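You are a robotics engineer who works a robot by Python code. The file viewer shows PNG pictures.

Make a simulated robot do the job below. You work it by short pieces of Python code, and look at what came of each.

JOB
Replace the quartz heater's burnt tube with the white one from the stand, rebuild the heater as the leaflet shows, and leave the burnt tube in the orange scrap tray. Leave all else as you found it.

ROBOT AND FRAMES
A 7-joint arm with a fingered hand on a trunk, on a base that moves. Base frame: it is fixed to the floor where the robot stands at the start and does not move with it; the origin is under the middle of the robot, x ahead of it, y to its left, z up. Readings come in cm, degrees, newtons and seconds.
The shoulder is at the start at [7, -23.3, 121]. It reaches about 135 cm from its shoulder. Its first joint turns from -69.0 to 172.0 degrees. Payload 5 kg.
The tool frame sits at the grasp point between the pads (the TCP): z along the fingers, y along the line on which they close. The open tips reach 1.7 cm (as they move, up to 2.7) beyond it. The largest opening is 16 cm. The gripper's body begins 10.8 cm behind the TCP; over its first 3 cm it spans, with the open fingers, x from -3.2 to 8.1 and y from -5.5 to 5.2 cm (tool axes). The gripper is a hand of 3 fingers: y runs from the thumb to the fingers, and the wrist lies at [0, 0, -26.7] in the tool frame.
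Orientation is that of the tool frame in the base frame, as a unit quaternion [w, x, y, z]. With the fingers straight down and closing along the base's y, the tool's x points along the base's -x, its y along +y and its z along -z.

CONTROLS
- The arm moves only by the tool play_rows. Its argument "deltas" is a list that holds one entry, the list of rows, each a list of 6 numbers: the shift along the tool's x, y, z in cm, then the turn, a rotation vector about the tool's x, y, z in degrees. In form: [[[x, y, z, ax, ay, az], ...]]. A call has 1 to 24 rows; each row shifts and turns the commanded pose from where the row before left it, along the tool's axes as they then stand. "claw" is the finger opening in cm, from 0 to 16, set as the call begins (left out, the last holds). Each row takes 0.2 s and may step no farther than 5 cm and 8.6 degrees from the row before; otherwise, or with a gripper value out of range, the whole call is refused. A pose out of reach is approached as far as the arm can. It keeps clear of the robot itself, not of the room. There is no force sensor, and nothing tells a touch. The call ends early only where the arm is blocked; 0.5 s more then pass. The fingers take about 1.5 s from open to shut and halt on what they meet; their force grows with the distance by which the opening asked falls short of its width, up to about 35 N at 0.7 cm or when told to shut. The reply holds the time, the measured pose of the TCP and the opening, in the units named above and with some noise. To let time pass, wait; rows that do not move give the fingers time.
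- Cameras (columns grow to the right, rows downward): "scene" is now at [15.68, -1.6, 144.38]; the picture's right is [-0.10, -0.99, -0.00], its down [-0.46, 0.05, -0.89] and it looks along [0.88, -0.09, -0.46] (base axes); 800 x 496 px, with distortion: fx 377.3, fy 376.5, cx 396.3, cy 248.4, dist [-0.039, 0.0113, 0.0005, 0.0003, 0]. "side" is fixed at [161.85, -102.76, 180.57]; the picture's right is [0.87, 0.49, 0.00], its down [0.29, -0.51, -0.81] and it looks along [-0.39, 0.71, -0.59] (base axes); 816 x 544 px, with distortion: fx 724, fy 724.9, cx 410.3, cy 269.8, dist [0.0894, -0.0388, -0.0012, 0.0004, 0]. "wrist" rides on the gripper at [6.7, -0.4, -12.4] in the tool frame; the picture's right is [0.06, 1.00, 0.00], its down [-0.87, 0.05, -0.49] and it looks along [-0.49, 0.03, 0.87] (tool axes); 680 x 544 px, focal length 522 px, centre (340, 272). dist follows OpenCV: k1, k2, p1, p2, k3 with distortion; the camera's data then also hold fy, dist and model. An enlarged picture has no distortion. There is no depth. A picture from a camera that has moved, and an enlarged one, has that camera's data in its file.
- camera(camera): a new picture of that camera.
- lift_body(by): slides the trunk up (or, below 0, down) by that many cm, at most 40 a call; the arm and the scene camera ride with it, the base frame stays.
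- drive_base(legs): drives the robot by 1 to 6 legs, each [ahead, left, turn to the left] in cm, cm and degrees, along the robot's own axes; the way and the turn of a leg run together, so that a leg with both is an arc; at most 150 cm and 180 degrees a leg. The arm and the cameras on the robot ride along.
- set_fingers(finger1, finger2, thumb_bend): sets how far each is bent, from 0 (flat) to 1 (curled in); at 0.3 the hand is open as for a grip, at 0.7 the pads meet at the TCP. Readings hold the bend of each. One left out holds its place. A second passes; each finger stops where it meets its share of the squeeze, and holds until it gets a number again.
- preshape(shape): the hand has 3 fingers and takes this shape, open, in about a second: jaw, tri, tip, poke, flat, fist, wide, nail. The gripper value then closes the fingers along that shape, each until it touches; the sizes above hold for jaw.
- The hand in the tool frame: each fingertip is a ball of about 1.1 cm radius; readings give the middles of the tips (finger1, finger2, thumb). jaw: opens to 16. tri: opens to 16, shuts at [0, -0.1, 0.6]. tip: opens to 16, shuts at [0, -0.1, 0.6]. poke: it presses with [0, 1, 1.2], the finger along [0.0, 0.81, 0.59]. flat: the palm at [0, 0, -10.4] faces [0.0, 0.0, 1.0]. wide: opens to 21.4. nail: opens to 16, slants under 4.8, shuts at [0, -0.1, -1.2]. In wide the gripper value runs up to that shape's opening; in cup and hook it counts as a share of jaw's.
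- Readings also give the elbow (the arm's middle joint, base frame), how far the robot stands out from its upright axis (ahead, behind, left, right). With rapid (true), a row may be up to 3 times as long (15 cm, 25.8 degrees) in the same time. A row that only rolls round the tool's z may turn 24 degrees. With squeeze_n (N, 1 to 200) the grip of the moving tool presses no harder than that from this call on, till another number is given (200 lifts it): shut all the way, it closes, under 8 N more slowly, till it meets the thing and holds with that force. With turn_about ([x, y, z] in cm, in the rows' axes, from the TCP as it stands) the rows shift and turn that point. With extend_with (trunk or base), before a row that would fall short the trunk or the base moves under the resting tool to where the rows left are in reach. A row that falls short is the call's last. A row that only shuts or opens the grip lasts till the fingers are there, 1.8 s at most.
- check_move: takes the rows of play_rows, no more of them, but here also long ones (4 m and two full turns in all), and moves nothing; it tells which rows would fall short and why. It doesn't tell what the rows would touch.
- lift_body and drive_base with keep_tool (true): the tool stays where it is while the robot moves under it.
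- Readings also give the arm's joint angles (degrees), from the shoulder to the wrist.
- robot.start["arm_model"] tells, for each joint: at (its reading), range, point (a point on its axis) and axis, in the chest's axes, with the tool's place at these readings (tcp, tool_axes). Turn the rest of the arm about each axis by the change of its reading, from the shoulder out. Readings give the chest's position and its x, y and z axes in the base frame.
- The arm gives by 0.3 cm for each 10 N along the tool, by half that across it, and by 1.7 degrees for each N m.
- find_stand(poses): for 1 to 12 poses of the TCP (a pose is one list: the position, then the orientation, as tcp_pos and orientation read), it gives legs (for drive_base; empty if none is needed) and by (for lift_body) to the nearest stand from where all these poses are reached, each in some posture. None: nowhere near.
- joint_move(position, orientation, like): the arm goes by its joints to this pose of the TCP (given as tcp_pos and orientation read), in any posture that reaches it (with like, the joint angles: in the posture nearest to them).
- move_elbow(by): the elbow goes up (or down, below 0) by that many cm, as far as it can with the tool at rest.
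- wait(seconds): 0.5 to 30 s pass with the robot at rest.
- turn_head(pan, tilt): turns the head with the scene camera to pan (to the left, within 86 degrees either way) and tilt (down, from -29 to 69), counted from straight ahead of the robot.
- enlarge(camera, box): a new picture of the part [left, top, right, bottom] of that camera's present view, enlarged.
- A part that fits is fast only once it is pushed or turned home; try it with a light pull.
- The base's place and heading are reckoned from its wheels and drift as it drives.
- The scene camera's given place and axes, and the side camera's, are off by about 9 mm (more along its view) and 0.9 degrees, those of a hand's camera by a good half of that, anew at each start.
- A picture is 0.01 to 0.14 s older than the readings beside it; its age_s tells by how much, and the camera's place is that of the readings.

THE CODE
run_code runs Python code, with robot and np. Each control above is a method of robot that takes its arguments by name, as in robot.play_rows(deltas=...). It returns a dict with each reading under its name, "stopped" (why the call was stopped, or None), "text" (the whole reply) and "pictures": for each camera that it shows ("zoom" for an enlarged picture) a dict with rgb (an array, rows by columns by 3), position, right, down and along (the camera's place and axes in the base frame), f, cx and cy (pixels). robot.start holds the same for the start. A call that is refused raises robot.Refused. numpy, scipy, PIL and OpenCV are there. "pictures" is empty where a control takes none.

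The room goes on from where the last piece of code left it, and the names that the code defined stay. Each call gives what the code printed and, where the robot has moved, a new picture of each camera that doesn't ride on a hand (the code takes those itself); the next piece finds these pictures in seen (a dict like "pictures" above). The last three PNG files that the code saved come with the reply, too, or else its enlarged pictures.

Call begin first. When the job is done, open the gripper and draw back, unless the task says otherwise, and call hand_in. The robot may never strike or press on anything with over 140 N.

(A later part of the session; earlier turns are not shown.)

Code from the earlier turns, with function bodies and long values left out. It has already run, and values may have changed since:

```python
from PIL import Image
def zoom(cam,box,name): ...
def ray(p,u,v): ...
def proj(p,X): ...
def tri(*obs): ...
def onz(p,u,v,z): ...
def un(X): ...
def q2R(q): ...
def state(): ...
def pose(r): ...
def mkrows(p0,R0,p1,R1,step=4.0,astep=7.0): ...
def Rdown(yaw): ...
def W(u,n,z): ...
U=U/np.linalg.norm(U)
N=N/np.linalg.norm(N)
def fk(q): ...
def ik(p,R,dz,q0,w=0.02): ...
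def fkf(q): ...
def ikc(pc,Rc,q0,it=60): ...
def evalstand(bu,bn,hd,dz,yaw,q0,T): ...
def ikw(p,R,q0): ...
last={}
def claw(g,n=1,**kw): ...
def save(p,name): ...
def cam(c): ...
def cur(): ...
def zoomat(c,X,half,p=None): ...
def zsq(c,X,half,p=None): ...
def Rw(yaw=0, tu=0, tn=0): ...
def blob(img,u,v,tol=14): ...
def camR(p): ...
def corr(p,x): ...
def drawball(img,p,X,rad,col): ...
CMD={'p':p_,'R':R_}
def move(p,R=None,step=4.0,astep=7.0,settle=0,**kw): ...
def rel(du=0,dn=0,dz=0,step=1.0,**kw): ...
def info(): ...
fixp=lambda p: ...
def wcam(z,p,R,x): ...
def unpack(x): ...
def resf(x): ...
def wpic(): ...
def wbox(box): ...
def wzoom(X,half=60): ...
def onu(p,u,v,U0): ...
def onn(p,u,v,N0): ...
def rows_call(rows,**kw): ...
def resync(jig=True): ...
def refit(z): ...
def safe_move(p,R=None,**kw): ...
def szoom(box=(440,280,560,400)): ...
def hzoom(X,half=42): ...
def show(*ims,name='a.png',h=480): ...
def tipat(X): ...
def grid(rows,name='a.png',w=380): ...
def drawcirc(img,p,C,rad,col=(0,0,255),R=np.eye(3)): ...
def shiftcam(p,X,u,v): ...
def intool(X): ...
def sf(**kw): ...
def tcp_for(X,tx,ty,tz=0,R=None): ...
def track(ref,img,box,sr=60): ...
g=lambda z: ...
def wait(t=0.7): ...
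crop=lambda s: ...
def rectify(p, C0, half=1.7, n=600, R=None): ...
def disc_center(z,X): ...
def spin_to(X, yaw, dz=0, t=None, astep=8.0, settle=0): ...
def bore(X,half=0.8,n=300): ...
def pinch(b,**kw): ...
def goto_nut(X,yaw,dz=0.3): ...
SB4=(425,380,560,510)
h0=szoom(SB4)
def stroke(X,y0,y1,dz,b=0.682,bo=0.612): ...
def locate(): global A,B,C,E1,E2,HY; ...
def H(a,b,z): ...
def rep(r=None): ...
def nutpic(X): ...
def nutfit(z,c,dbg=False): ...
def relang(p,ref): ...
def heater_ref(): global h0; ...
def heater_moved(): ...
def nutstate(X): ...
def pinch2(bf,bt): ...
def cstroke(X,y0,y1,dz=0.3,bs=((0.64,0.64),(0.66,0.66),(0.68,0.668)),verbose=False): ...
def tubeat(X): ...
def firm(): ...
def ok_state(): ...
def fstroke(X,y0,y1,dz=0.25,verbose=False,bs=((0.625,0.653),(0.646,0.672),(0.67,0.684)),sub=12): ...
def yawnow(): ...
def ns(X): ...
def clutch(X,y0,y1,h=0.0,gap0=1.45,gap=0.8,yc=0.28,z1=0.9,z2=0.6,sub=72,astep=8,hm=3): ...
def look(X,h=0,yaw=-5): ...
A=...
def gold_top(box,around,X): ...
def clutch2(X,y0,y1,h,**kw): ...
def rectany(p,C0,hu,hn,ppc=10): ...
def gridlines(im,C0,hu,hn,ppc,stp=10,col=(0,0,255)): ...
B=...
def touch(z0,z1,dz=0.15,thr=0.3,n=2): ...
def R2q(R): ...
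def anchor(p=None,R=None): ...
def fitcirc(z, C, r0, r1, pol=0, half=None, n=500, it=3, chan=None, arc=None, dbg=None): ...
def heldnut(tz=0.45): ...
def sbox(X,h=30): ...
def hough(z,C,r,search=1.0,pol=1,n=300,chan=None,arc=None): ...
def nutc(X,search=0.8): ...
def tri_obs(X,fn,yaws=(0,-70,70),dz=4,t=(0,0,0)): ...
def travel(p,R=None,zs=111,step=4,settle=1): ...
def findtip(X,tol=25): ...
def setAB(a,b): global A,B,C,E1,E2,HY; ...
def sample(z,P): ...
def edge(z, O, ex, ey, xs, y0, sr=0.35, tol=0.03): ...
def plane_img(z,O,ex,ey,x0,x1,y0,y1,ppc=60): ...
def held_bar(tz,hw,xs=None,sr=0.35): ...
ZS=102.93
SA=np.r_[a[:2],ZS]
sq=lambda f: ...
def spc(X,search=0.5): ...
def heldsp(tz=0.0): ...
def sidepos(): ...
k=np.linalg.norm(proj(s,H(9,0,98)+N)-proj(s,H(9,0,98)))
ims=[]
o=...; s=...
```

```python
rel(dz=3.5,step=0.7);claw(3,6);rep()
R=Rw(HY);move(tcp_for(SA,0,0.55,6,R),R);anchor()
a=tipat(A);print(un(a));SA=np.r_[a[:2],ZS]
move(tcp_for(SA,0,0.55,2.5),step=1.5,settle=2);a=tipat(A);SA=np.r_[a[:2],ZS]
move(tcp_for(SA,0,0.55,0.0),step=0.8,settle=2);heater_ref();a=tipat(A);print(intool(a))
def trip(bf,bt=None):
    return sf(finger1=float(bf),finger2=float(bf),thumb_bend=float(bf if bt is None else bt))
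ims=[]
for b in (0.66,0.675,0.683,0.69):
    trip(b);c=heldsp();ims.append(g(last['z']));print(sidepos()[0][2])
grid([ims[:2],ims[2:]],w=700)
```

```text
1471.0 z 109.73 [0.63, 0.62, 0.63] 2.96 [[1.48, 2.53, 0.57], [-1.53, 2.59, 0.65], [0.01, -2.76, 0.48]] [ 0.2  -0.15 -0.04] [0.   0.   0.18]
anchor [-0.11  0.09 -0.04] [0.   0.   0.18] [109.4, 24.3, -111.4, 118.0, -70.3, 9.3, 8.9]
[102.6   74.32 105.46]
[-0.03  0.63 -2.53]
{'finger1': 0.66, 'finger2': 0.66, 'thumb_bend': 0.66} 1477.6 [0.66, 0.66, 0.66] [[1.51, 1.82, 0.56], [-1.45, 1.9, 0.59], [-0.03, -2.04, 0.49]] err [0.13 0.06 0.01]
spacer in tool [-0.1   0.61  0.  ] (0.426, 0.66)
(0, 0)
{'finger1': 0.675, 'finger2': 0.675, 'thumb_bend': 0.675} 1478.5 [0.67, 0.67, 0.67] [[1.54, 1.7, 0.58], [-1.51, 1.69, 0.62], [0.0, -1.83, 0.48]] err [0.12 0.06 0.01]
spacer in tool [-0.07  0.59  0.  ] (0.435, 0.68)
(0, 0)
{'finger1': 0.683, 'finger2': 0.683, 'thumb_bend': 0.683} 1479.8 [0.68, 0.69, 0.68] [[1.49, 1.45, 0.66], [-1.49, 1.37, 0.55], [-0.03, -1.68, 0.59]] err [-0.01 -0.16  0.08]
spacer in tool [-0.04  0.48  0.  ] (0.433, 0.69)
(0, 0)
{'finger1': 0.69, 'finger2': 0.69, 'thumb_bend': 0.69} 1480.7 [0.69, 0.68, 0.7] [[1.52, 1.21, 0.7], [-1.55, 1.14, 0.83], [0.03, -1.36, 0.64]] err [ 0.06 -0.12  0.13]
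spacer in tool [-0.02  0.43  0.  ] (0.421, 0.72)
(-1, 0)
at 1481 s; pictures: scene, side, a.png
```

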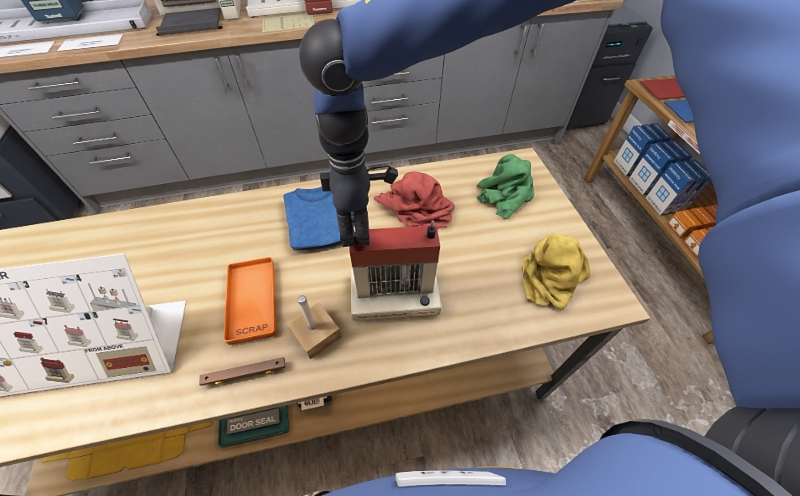

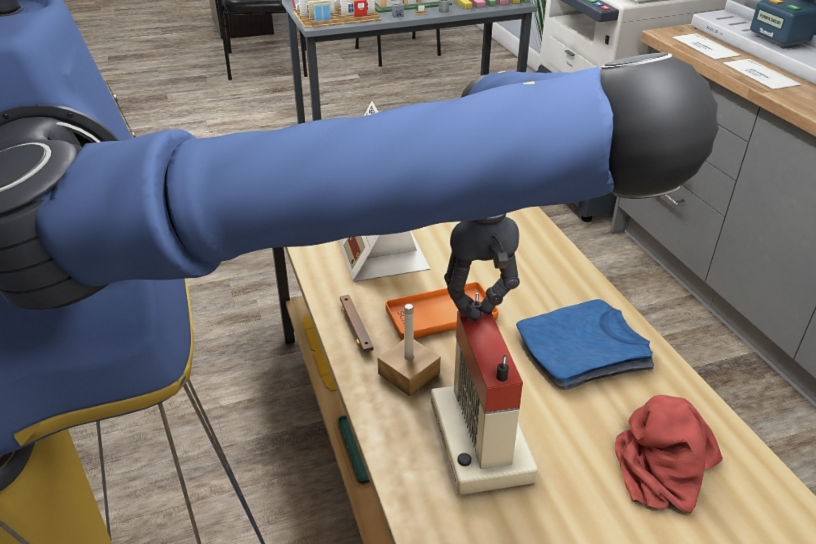

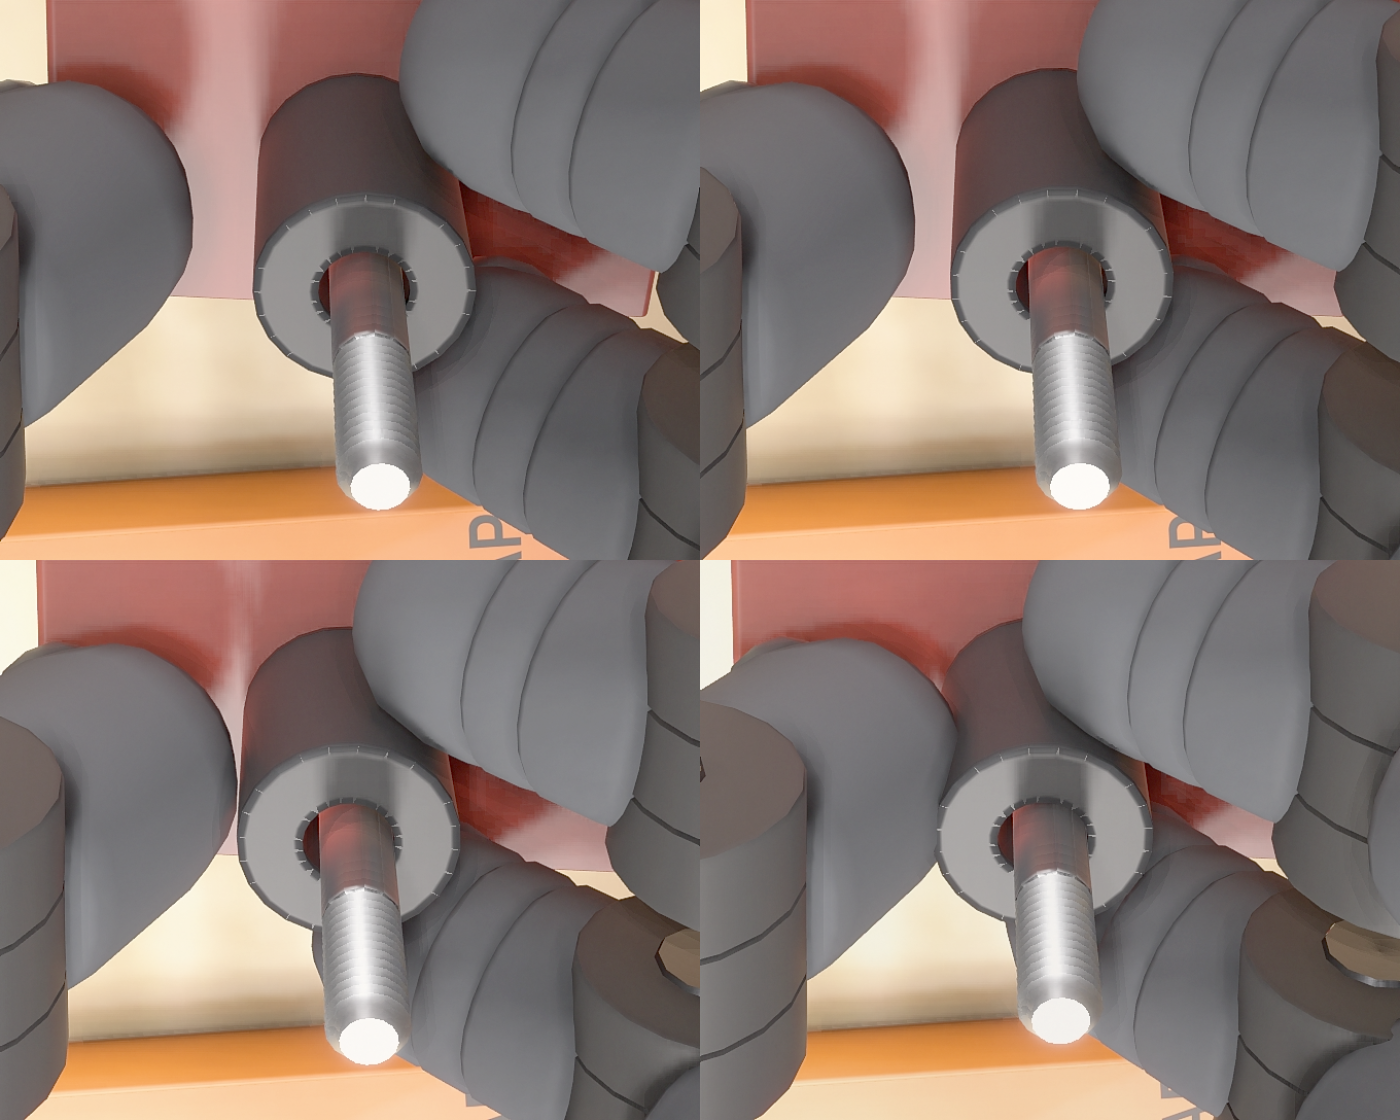

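```python
move(CMD['p']+CMD['R'][:,1]*0.13,settle=2);ims=[]
rel(dz=1.5,step=0.3,settle=2);rep();c=heldsp();ims.append(g(last['z']));print(intool(tipat(A)),sidepos()[0][2])
wait(3);rep();c=heldsp();ims.append(g(last['z']))
rel(dz=1.8,step=0.3,settle=2);rep();c=heldsp();ims.append(g(last['z']));print(sidepos()[0][2])
grid([ims[:2],[ims[2],g(sbox(A,24))]],w=700)
```

```text
1483.1 z 104.43 [0.69, 0.69, 0.7] 1.56 [[1.52, 1.21, 0.7], [-1.58, 1.07, 0.86], [0.03, -1.36, 0.64]] [-0.05  0.07 -0.11] [-0.18  0.19  0.13]
spacer in tool [0.04 0.4  0.  ] (0.39, 0.62)
[ 0.04  0.43 -1.03] (-1, 0)
1486.1 z 104.43 [0.69, 0.69, 0.7] 1.56 [[1.52, 1.21, 0.7], [-1.58, 1.07, 0.86], [0.03, -1.36, 0.64]] [-0.04  0.06 -0.11] [-0.18  0.19  0.13]
spacer in tool [0.02 0.4  0.  ] (0.406, 0.62)
1487.7 z 106.23 [0.69, 0.69, 0.7] 1.56 [[1.52, 1.21, 0.7], [-1.58, 1.07, 0.86], [0.03, -1.36, 0.64]] [ 0.01 -0.03  0.02] [0.   0.   0.13]
spacer in tool [0.03 0.38 0.  ] (0.419, 0.76)
(-1, 0)
at 1488 s; pictures: scene, side, a.png
```

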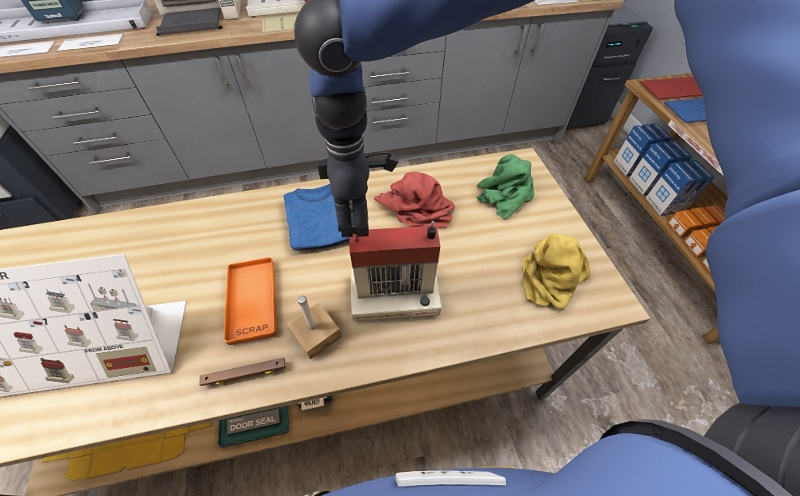

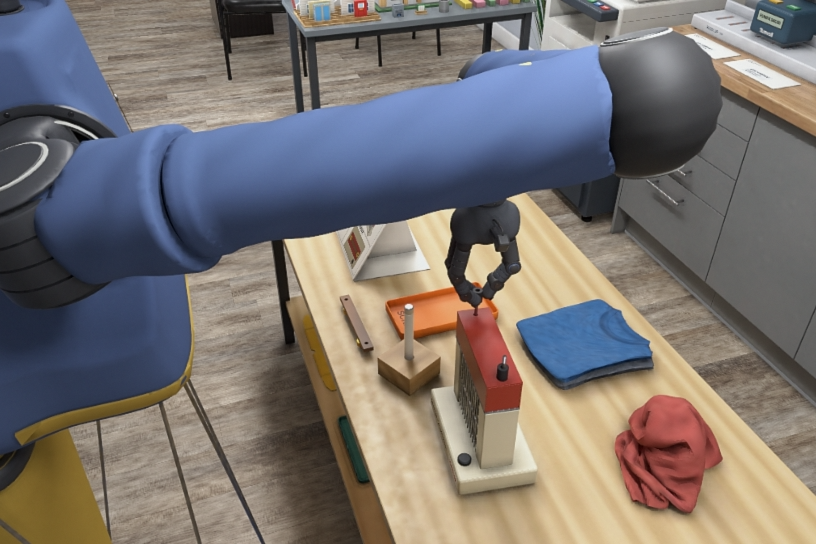

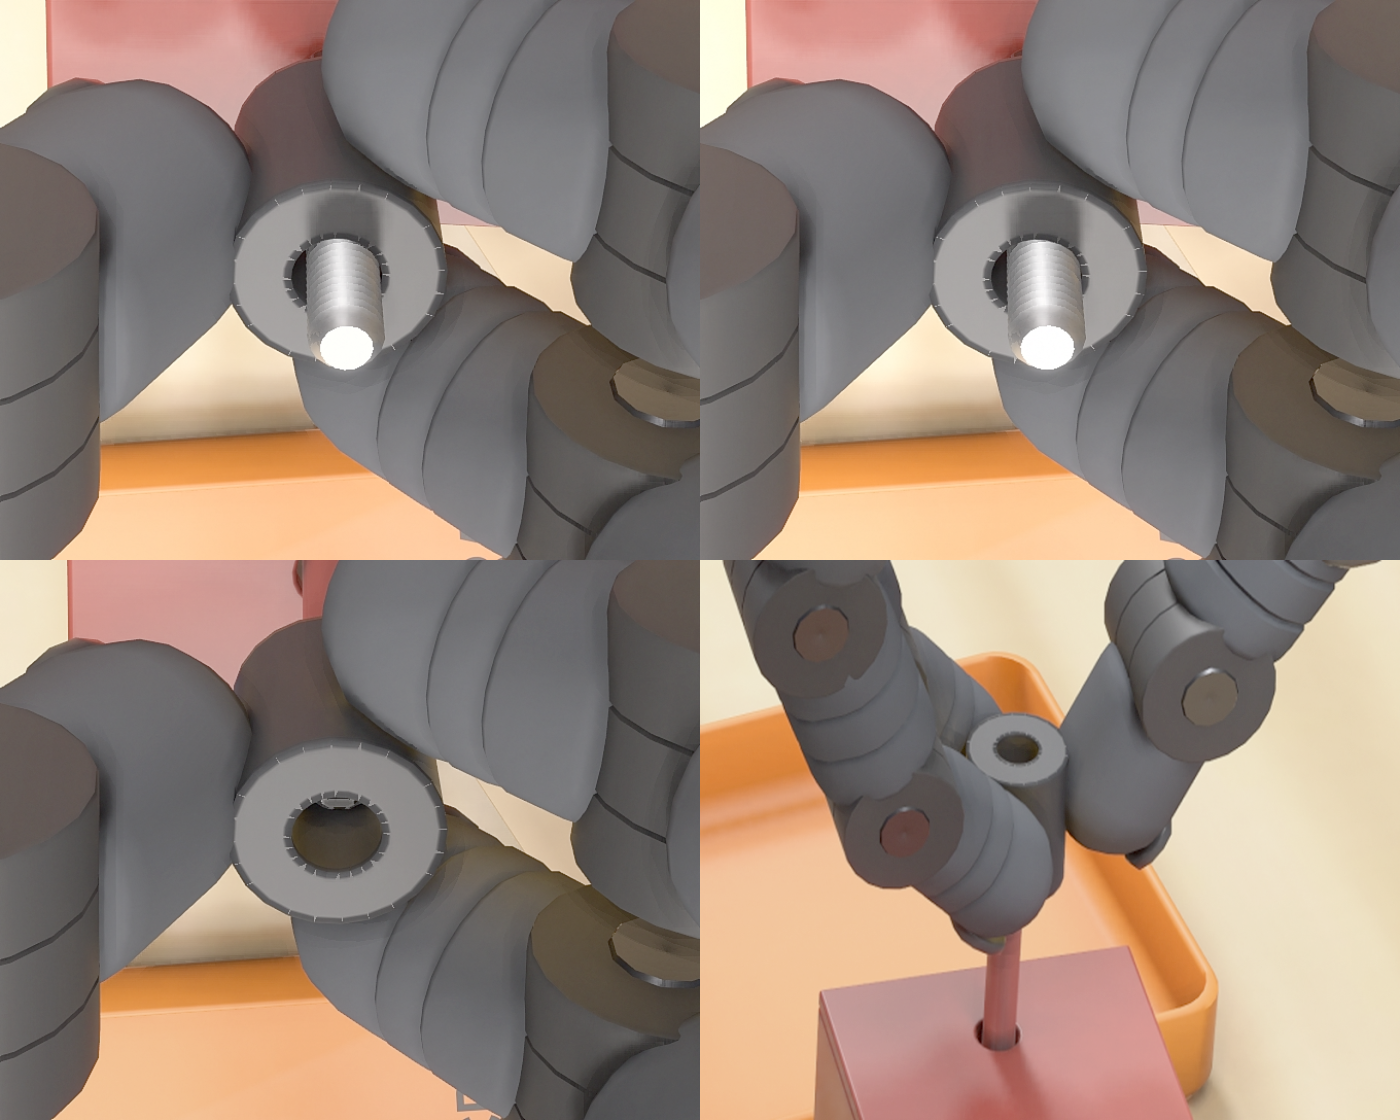

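```python
rel(dz=2.5,step=0.3,settle=2);rep();c=heldsp();s1=g(sbox(A+[0,0,1.5],24))
move(np.r_[CMD['p'][:2],111],step=1.5)
r=robot.turn_head(pan=25,tilt=50);p=cam('scene')
Image.fromarray(p['rgb']).save('b.png');show(g(last['z']),s1)
```

```text
1490.0 z 108.73 [0.69, 0.69, 0.7] 1.57 [[1.52, 1.21, 0.7], [-1.58, 1.07, 0.86], [0.03, -1.36, 0.64]] [0.1  0.07 0.  ] [0.   0.   0.13]
spacer in tool [0.   0.39 0.  ] (0.386, 0.84)
at 1492 s; pictures: scene, side, b.png, a.png
```

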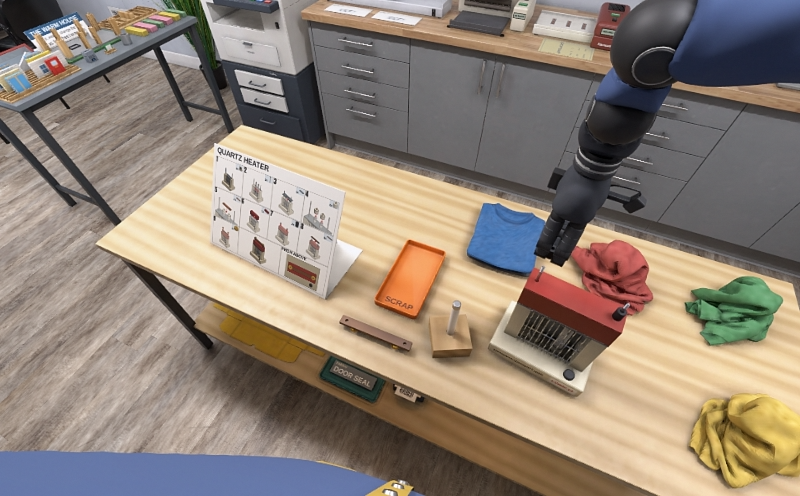

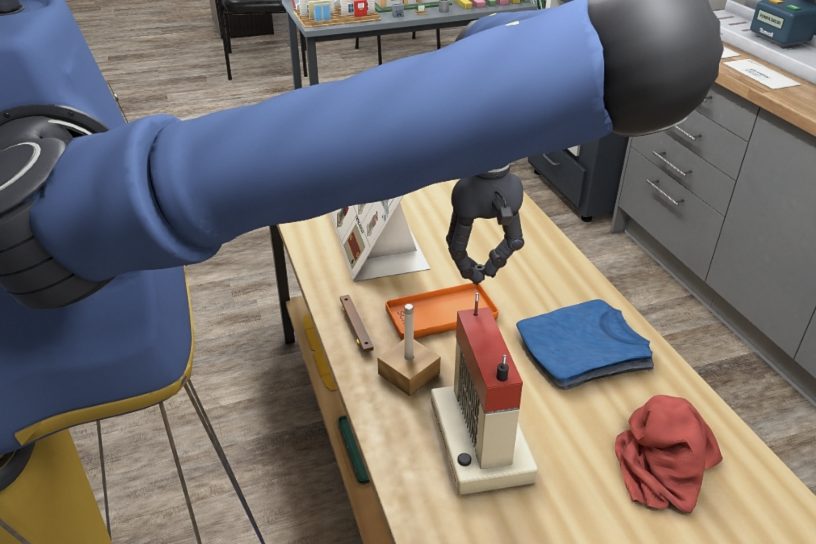

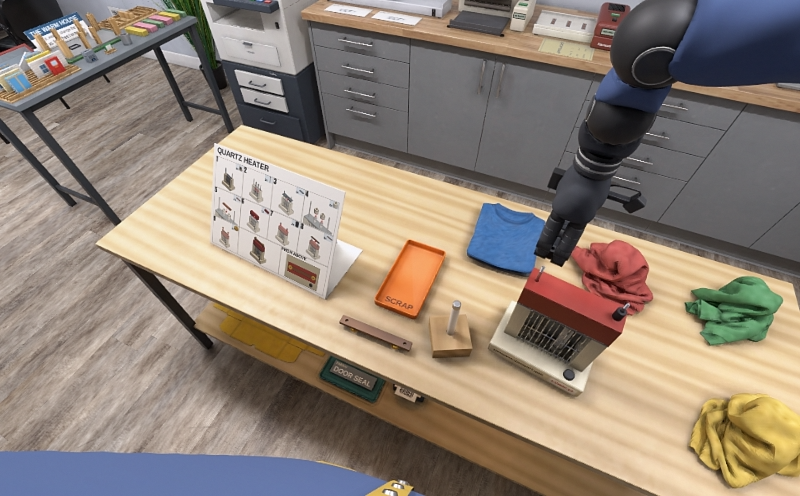

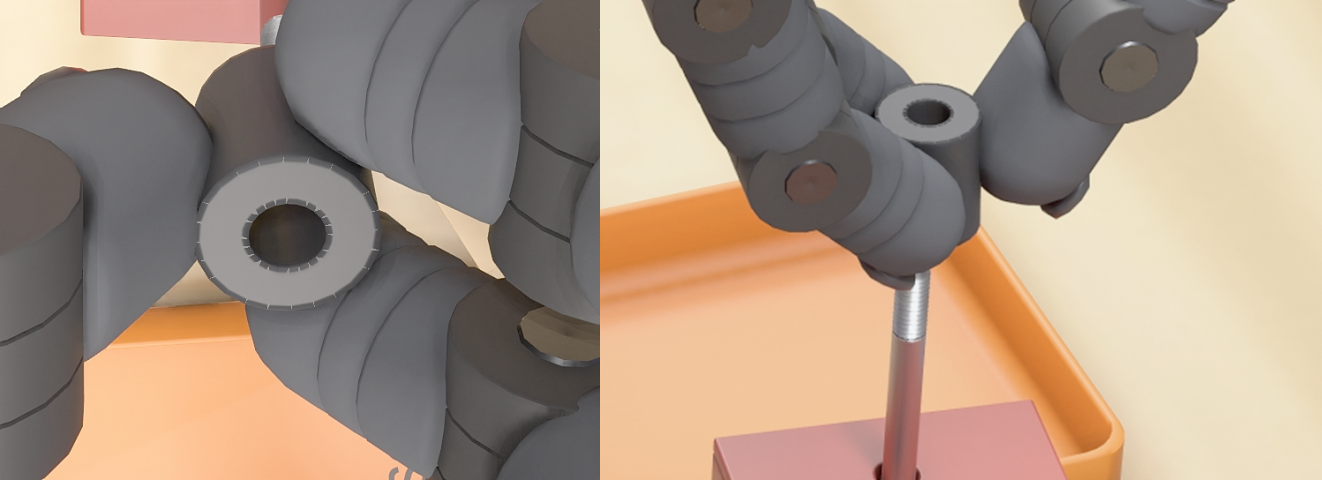

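```python
z1=robot.enlarge(camera='scene',box=[240,165,345,250])['pictures']['zoom'];z2=robot.enlarge(camera='scene',box=[205,180,275,236])['pictures']['zoom']
show(z1,z2,h=750)
r=robot.turn_head(pan=-12,tilt=52)
```

```text
at 1494 s; pictures: scene, side, a.png
```

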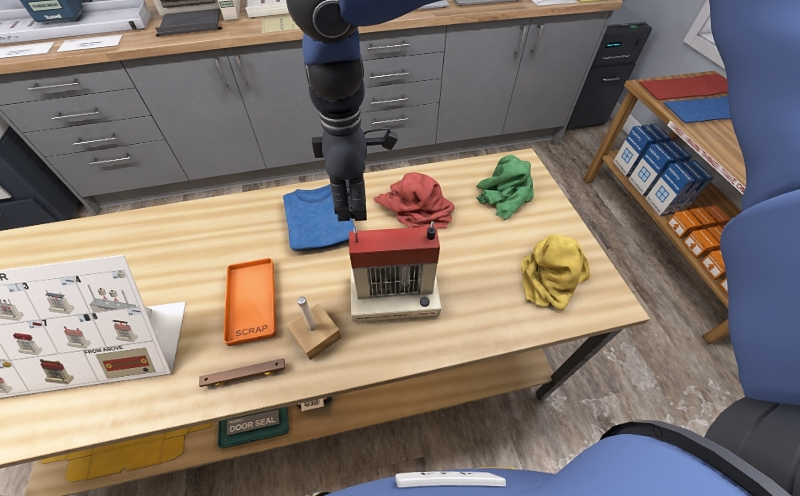

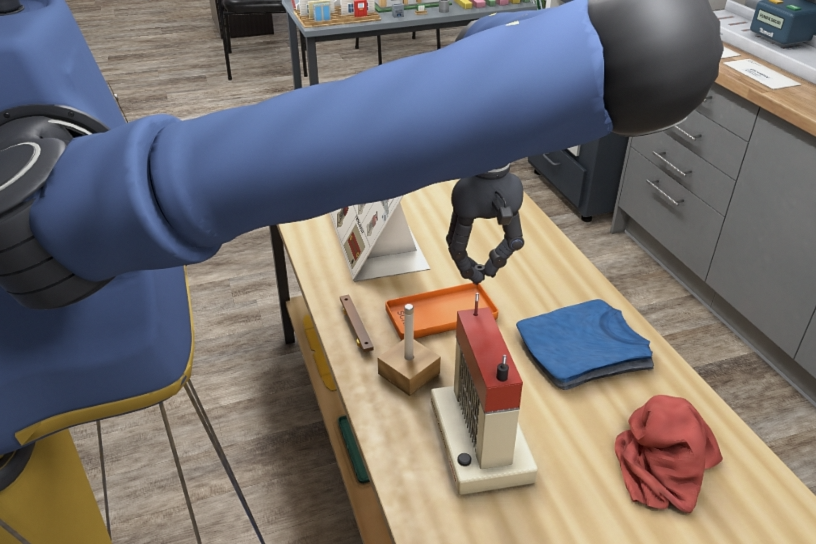

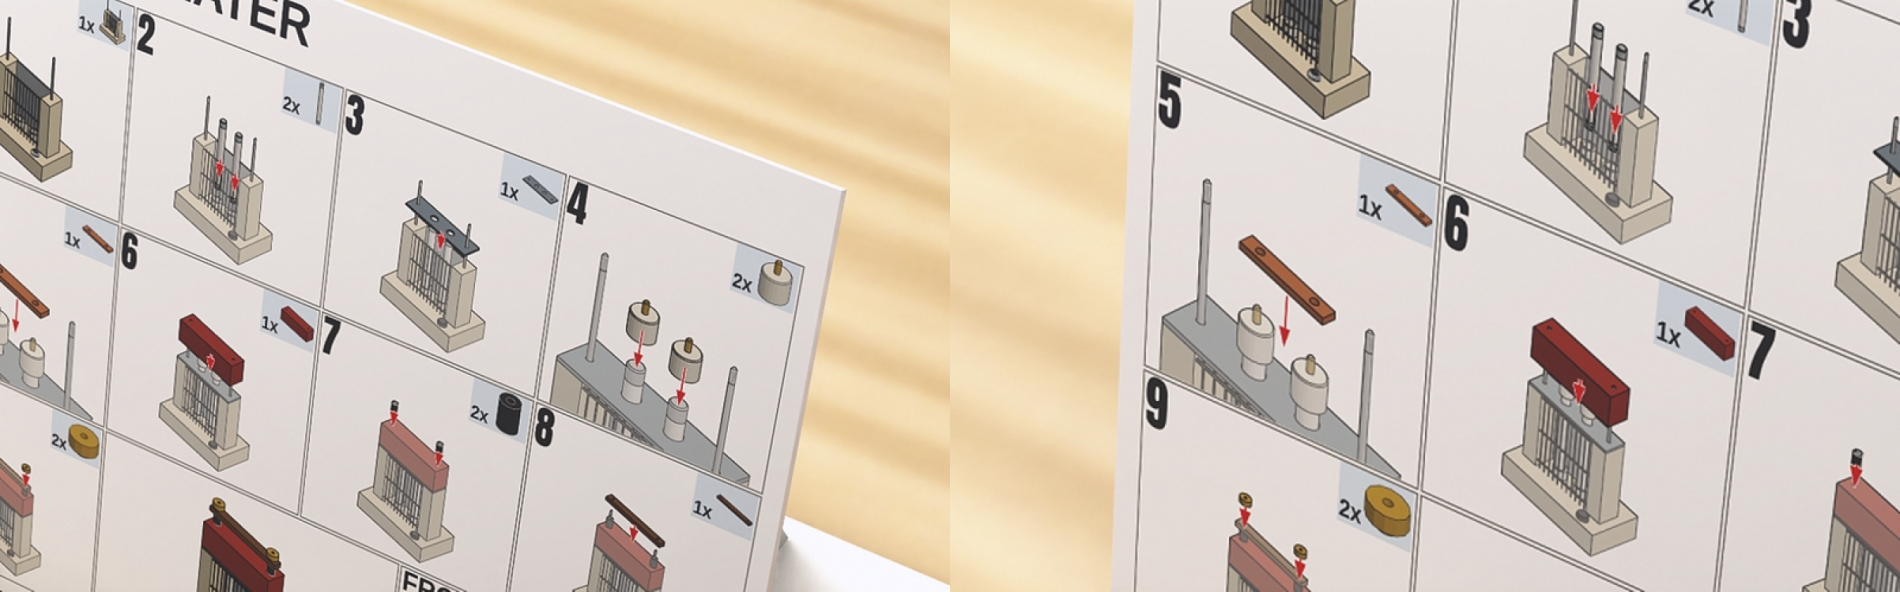

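```python
def place_spacer(P):
    t=intool(heldsp()[0]);R=Rw(0);p=tcp_for(P,t[0],t[1],0,R)
    travel(np.r_[p[:2],81],R,step=3);heldsp()
    move(np.r_[p[:2],79.5],step=0.5);move(np.r_[p[:2],79.05],step=0.15,settle=2);rep();c=heldsp();i1=g(last['z'])
    trip(0.68);trip(0.665);trip(0.63)
    rel(dz=3,step=0.7,settle=2);c=spc(P);print('parked',un(c[0]),c[1:3])
    return c[0],[i1,g(last['z']),g(hzoom(P,25))]
PS1,ims=place_spacer(W(130,60,79.05));show(*ims)
```

```text
spacer in tool [-0.    0.38  0.  ] (0.388, 0.86)
spacer in tool [0.39 0.64 0.  ] (0.392, 0.84)
1502.0 z 79.05 [0.68, 0.72, 0.69] 1.51 [[1.53, 1.44, 0.73], [-1.45, 0.52, 0.3], [0.06, -1.1, 0.46]] [ 0.04 -0.01  0.16] [ 0.04 -0.11  0.01]
spacer in tool [0.31 0.62 0.  ] (0.423, 0.91)
{'finger1': 0.68, 'finger2': 0.68, 'thumb_bend': 0.68} 1503.3 [0.68, 0.67, 0.68] [[1.53, 1.44, 0.73], [-1.53, 1.59, 0.72], [-0.01, -1.47, 0.41]] err [ 0.05 -0.03  0.12]
{'finger1': 0.665, 'finger2': 0.665, 'thumb_bend': 0.665} 1504.2 [0.66, 0.65, 0.66] [[1.48, 1.84, 0.77], [-1.48, 1.95, 0.68], [0.03, -2.1, 0.46]] err [ 0.04 -0.02  0.12]
{'finger1': 0.63, 'finger2': 0.63, 'thumb_bend': 0.63} 1505.1 [0.63, 0.63, 0.63] [[1.46, 2.45, 0.72], [-1.43, 2.4, 0.69], [0.06, -2.61, 0.47]] err [ 0.04 -0.02  0.12]
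parked [130.04  59.93  79.05] (0.422, 0.87)
at 1507 s; pictures: scene, side, a.png
```

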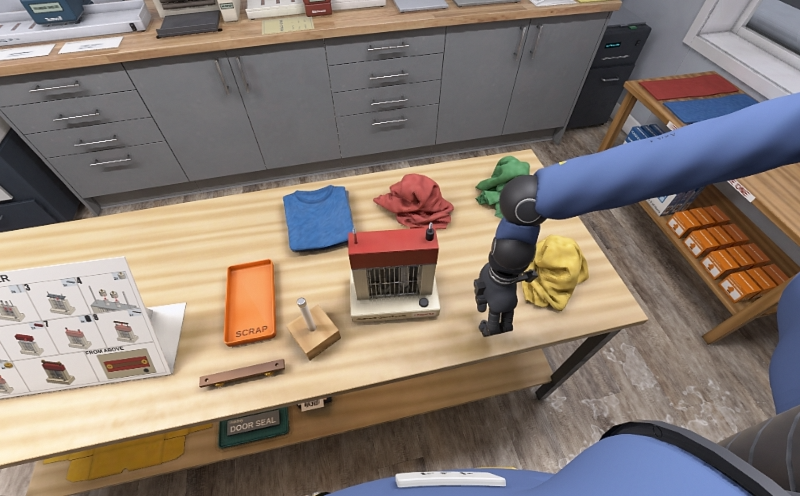

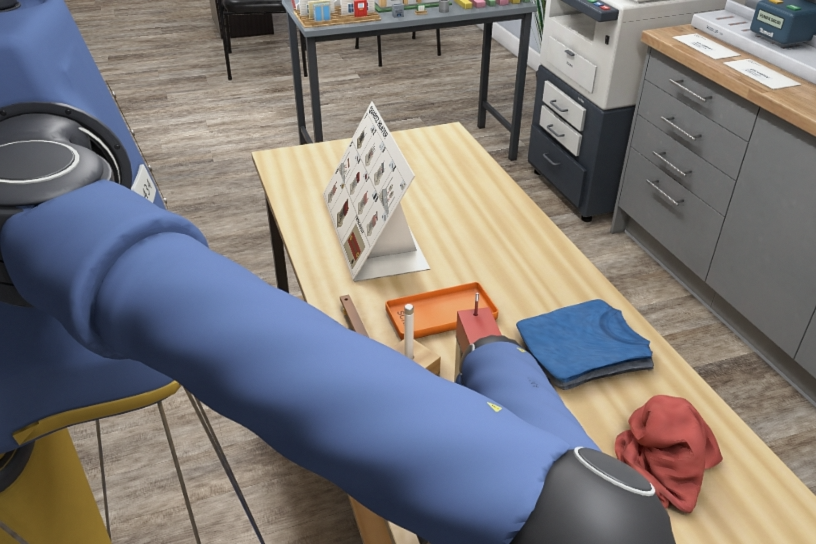

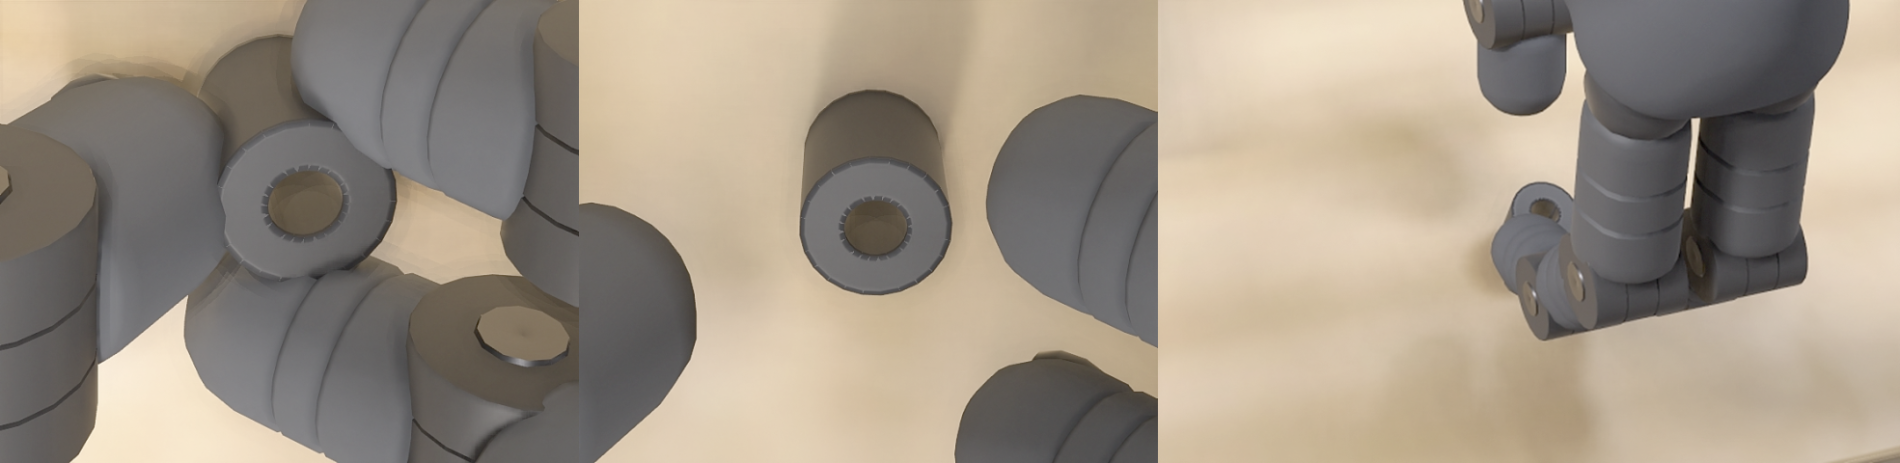

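```python
R=Rw(HY);SB=np.r_[B[:2],ZS];PP=np.array([0.78,0.01])
travel(tcp_for(SB,*PP,7,R),R);anchor();claw(3,3)
b=tipat(B);print(un(b));SB=np.r_[b[:2],ZS]
move(tcp_for(SB,*PP,2.5),step=1.5,settle=2);b=tipat(B);SB=np.r_[b[:2],ZS]
move(tcp_for(SB,*PP,0.0),step=0.8,settle=2);heater_ref();b=tipat(B);print(intool(b))
def heldsp(tz=0.0,t=(0.78,0.01)):
    X=CMD['p']+CMD['R']@np.array([t[0],t[1],tz]);c=spc(X);print('spacer in tool',intool(c[0]),c[1:3]);return c
ims=[]
for bb in (0.655,0.668,0.676):
    sf(finger1=bb,thumb_bend=bb,finger2=0.6);c=heldsp();ims.append(g(last['z']));print(sidepos()[0][2])
rel(dz=1.5,step=0.3,settle=2);rep();c=heldsp();ims.append(g(last['z']));print(intool(tipat(B)),sidepos()[0][2])
grid([ims[:2],ims[2:]],w=700)
```

```text
anchor [-0.13  0.   -0.1 ] [ 0.03 -0.11  0.18] [115.6, 38.7, -119.3, 125.7, -68.6, 8.6, 0.7]
[118.05  72.1  105.46]
[ 0.84 -0.03 -2.53]
{'finger1': 0.655, 'thumb_bend': 0.655, 'finger2': 0.6} 1518.8 [0.65, 0.6, 0.65] [[1.51, 1.94, 0.69], [-1.54, 3.04, 0.75], [0.06, -2.29, 0.48]] err [-0.03  0.07  0.09]
spacer in tool [ 0.78 -0.    0.  ] (0.398, 0.63)
(0, 0)
{'finger1': 0.668, 'thumb_bend': 0.668, 'finger2': 0.6} 1519.7 [0.66, 0.6, 0.66] [[1.45, 1.91, 0.71], [-1.54, 3.04, 0.75], [0.0, -1.99, 0.58]] err [-0.03  0.07  0.09]
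spacer in tool [0.79 0.   0.  ] (0.39, 0.68)
(0, 0)
{'finger1': 0.676, 'thumb_bend': 0.676, 'finger2': 0.6} 1520.6 [0.67, 0.6, 0.67] [[1.56, 1.64, 0.71], [-1.54, 3.04, 0.75], [0.01, -1.87, 0.49]] err [-0.03  0.07  0.09]
spacer in tool [ 0.78 -0.01  0.  ] (0.393, 0.64)
(0, 0)
1522.1 z 104.43 [0.67, 0.6, 0.67] 2.37 [[1.56, 1.64, 0.71], [-1.54, 3.04, 0.75], [-0.02, -1.9, 0.48]] [0.09 0.19 0.05] [ 0.03 -0.11  0.03]
spacer in tool [0.84 0.   0.  ] (0.419, 0.67)
[ 0.87 -0.03 -1.03] (0, 0)
at 1522 s; pictures: scene, side, a.png
```

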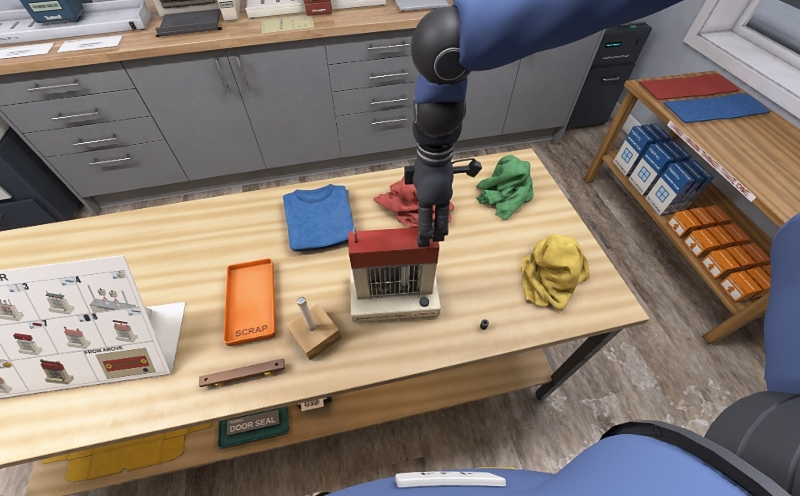

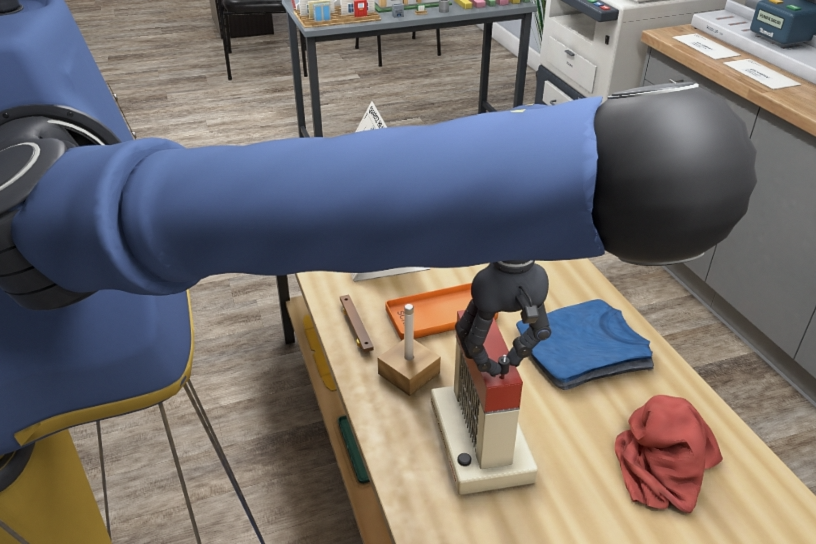

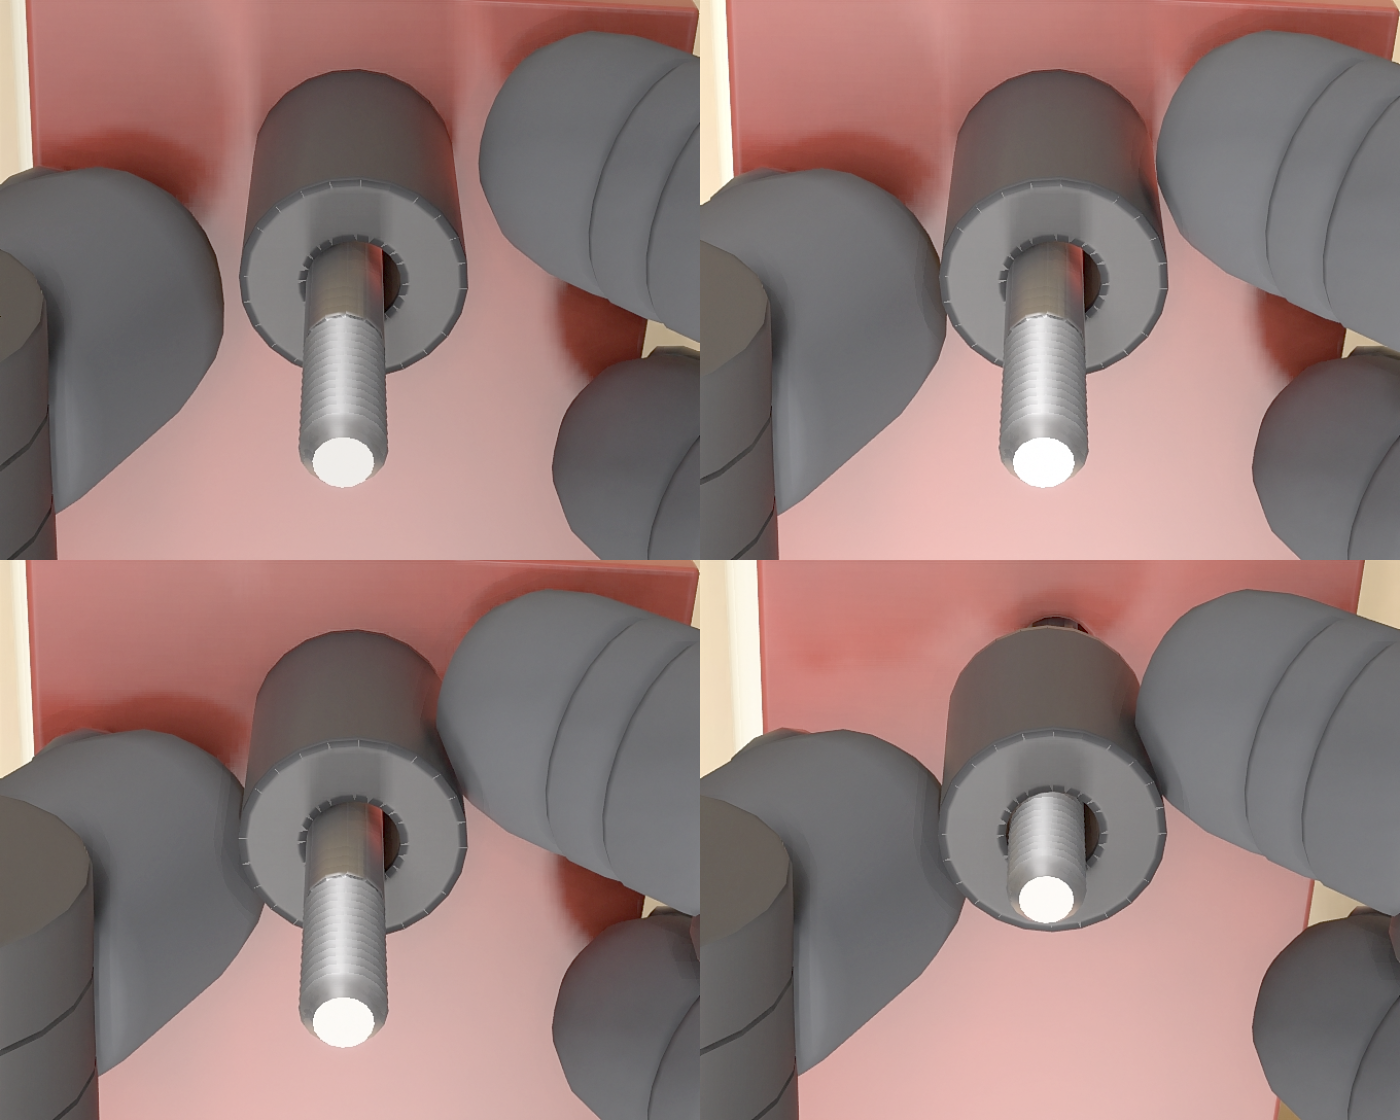

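```python
ims=[]
rel(dz=1.5,step=0.3,settle=2);c=heldsp();ims.append(g(last['z']))
wait(6);rep();c=heldsp();ims.append(g(last['z']))
if abs(intool(c[0])[0]-0.82)<0.15:
    rel(dz=2.3,step=0.3,settle=2);rep();c=heldsp();ims.append(g(last['z']))
    wait(3);c=heldsp();ims.append(g(sbox(B+[0,0,1],24)))
    grid([ims[:2],ims[2:]],w=600)
else: show(*ims)
```

```text
spacer in tool [0.88 0.02 0.  ] (0.403, 0.75)
1529.6 z 105.93 [0.67, 0.6, 0.67] 2.37 [[1.56, 1.64, 0.71], [-1.54, 3.04, 0.75], [-0.02, -1.9, 0.48]] [-0.    0.03  0.11] [ 0.03 -0.11  0.18]
spacer in tool [0.88 0.03 0.  ] (0.395, 0.75)
1531.7 z 108.23 [0.67, 0.6, 0.67] 2.37 [[1.56, 1.64, 0.71], [-1.54, 3.04, 0.75], [-0.02, -1.9, 0.48]] [ 0.02 -0.01 -0.03] [ 0.03 -0.11  0.18]
spacer in tool [0.86 0.03 0.  ] (0.38, 0.86)
spacer in tool [0.86 0.03 0.  ] (0.377, 0.93)
at 1535 s; pictures: scene, side, a.png
```

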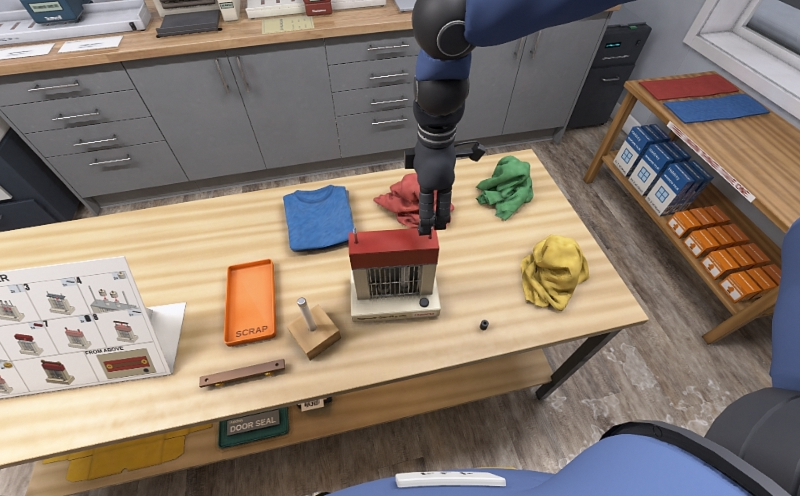

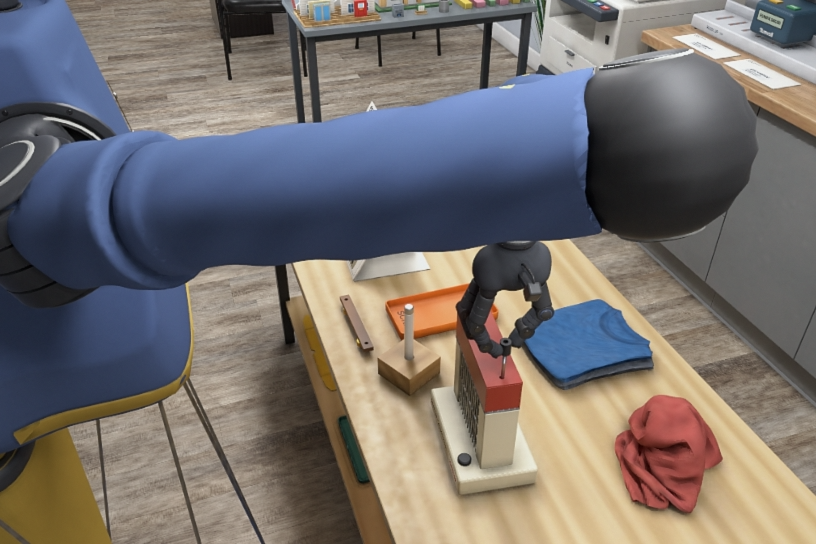

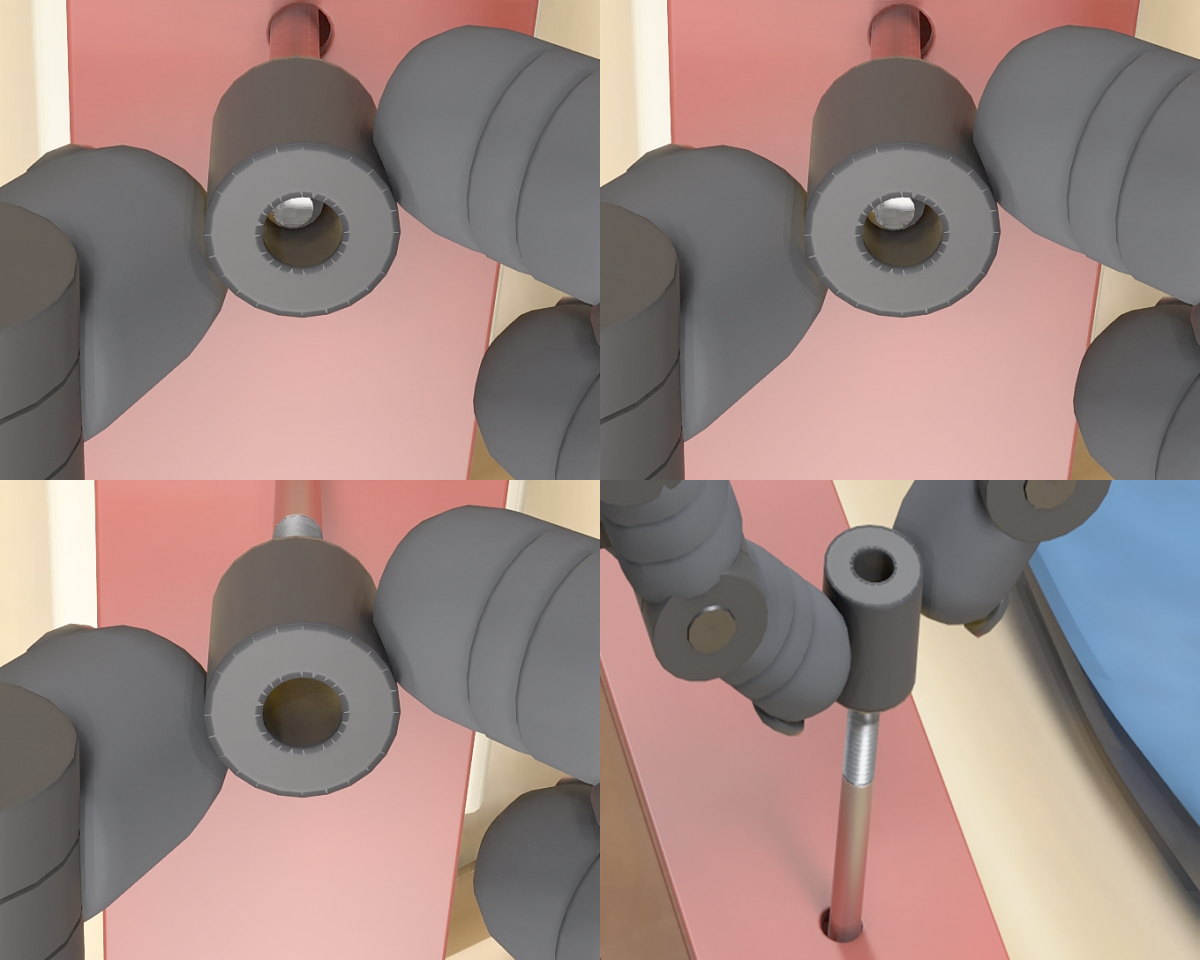

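```python
move(np.r_[CMD['p'][:2],109.5],step=1)
P=PS1+6.4*U;t=intool(heldsp()[0]);R=Rw(0);p=tcp_for(P,t[0],t[1],0,R)
safe_move(np.r_[p[:2],109.5],R,step=2);heldsp();safe_move(np.r_[p[:2],81],R,step=2,settle=1);heldsp()
move(np.r_[p[:2],79.5],step=0.5);move(np.r_[p[:2],79.1],step=0.15,settle=2);rep();c=heldsp();i1=g(last['z'])
pinch(0.668);pinch(0.655);pinch(0.62)
rel(dz=3,step=0.7,settle=2);c=spc(P);PS2=c[0];print('parked',un(c[0]),c[1:3]);i2=g(last['z'])
c=spc(PS1);print(un(c[0]),c[1:3])
show(i1,i2,wpic())
```

```text
spacer in tool [0.85 0.02 0.  ] (0.369, 0.97)
spacer in tool [0.86 0.01 0.  ] (0.369, 1.0)
spacer in tool [0.89 0.02 0.  ] (0.398, 0.87)
1544.3 z 79.10 [0.67, 0.6, 0.67] 2.36 [[1.56, 1.64, 0.71], [-1.54, 3.04, 0.75], [0.0, -1.84, 0.55]] [ 0.06  0.17 -0.06] [ 0.21  0.08 -0.1 ]
spacer in tool [0.86 0.02 0.  ] (0.423, 0.87)
parked [136.41  59.95  79.05] (0.421, 0.88)
[130.06  59.92  79.05] (0.402, 0.76)
at 1549 s; pictures: scene, side, a.png
```

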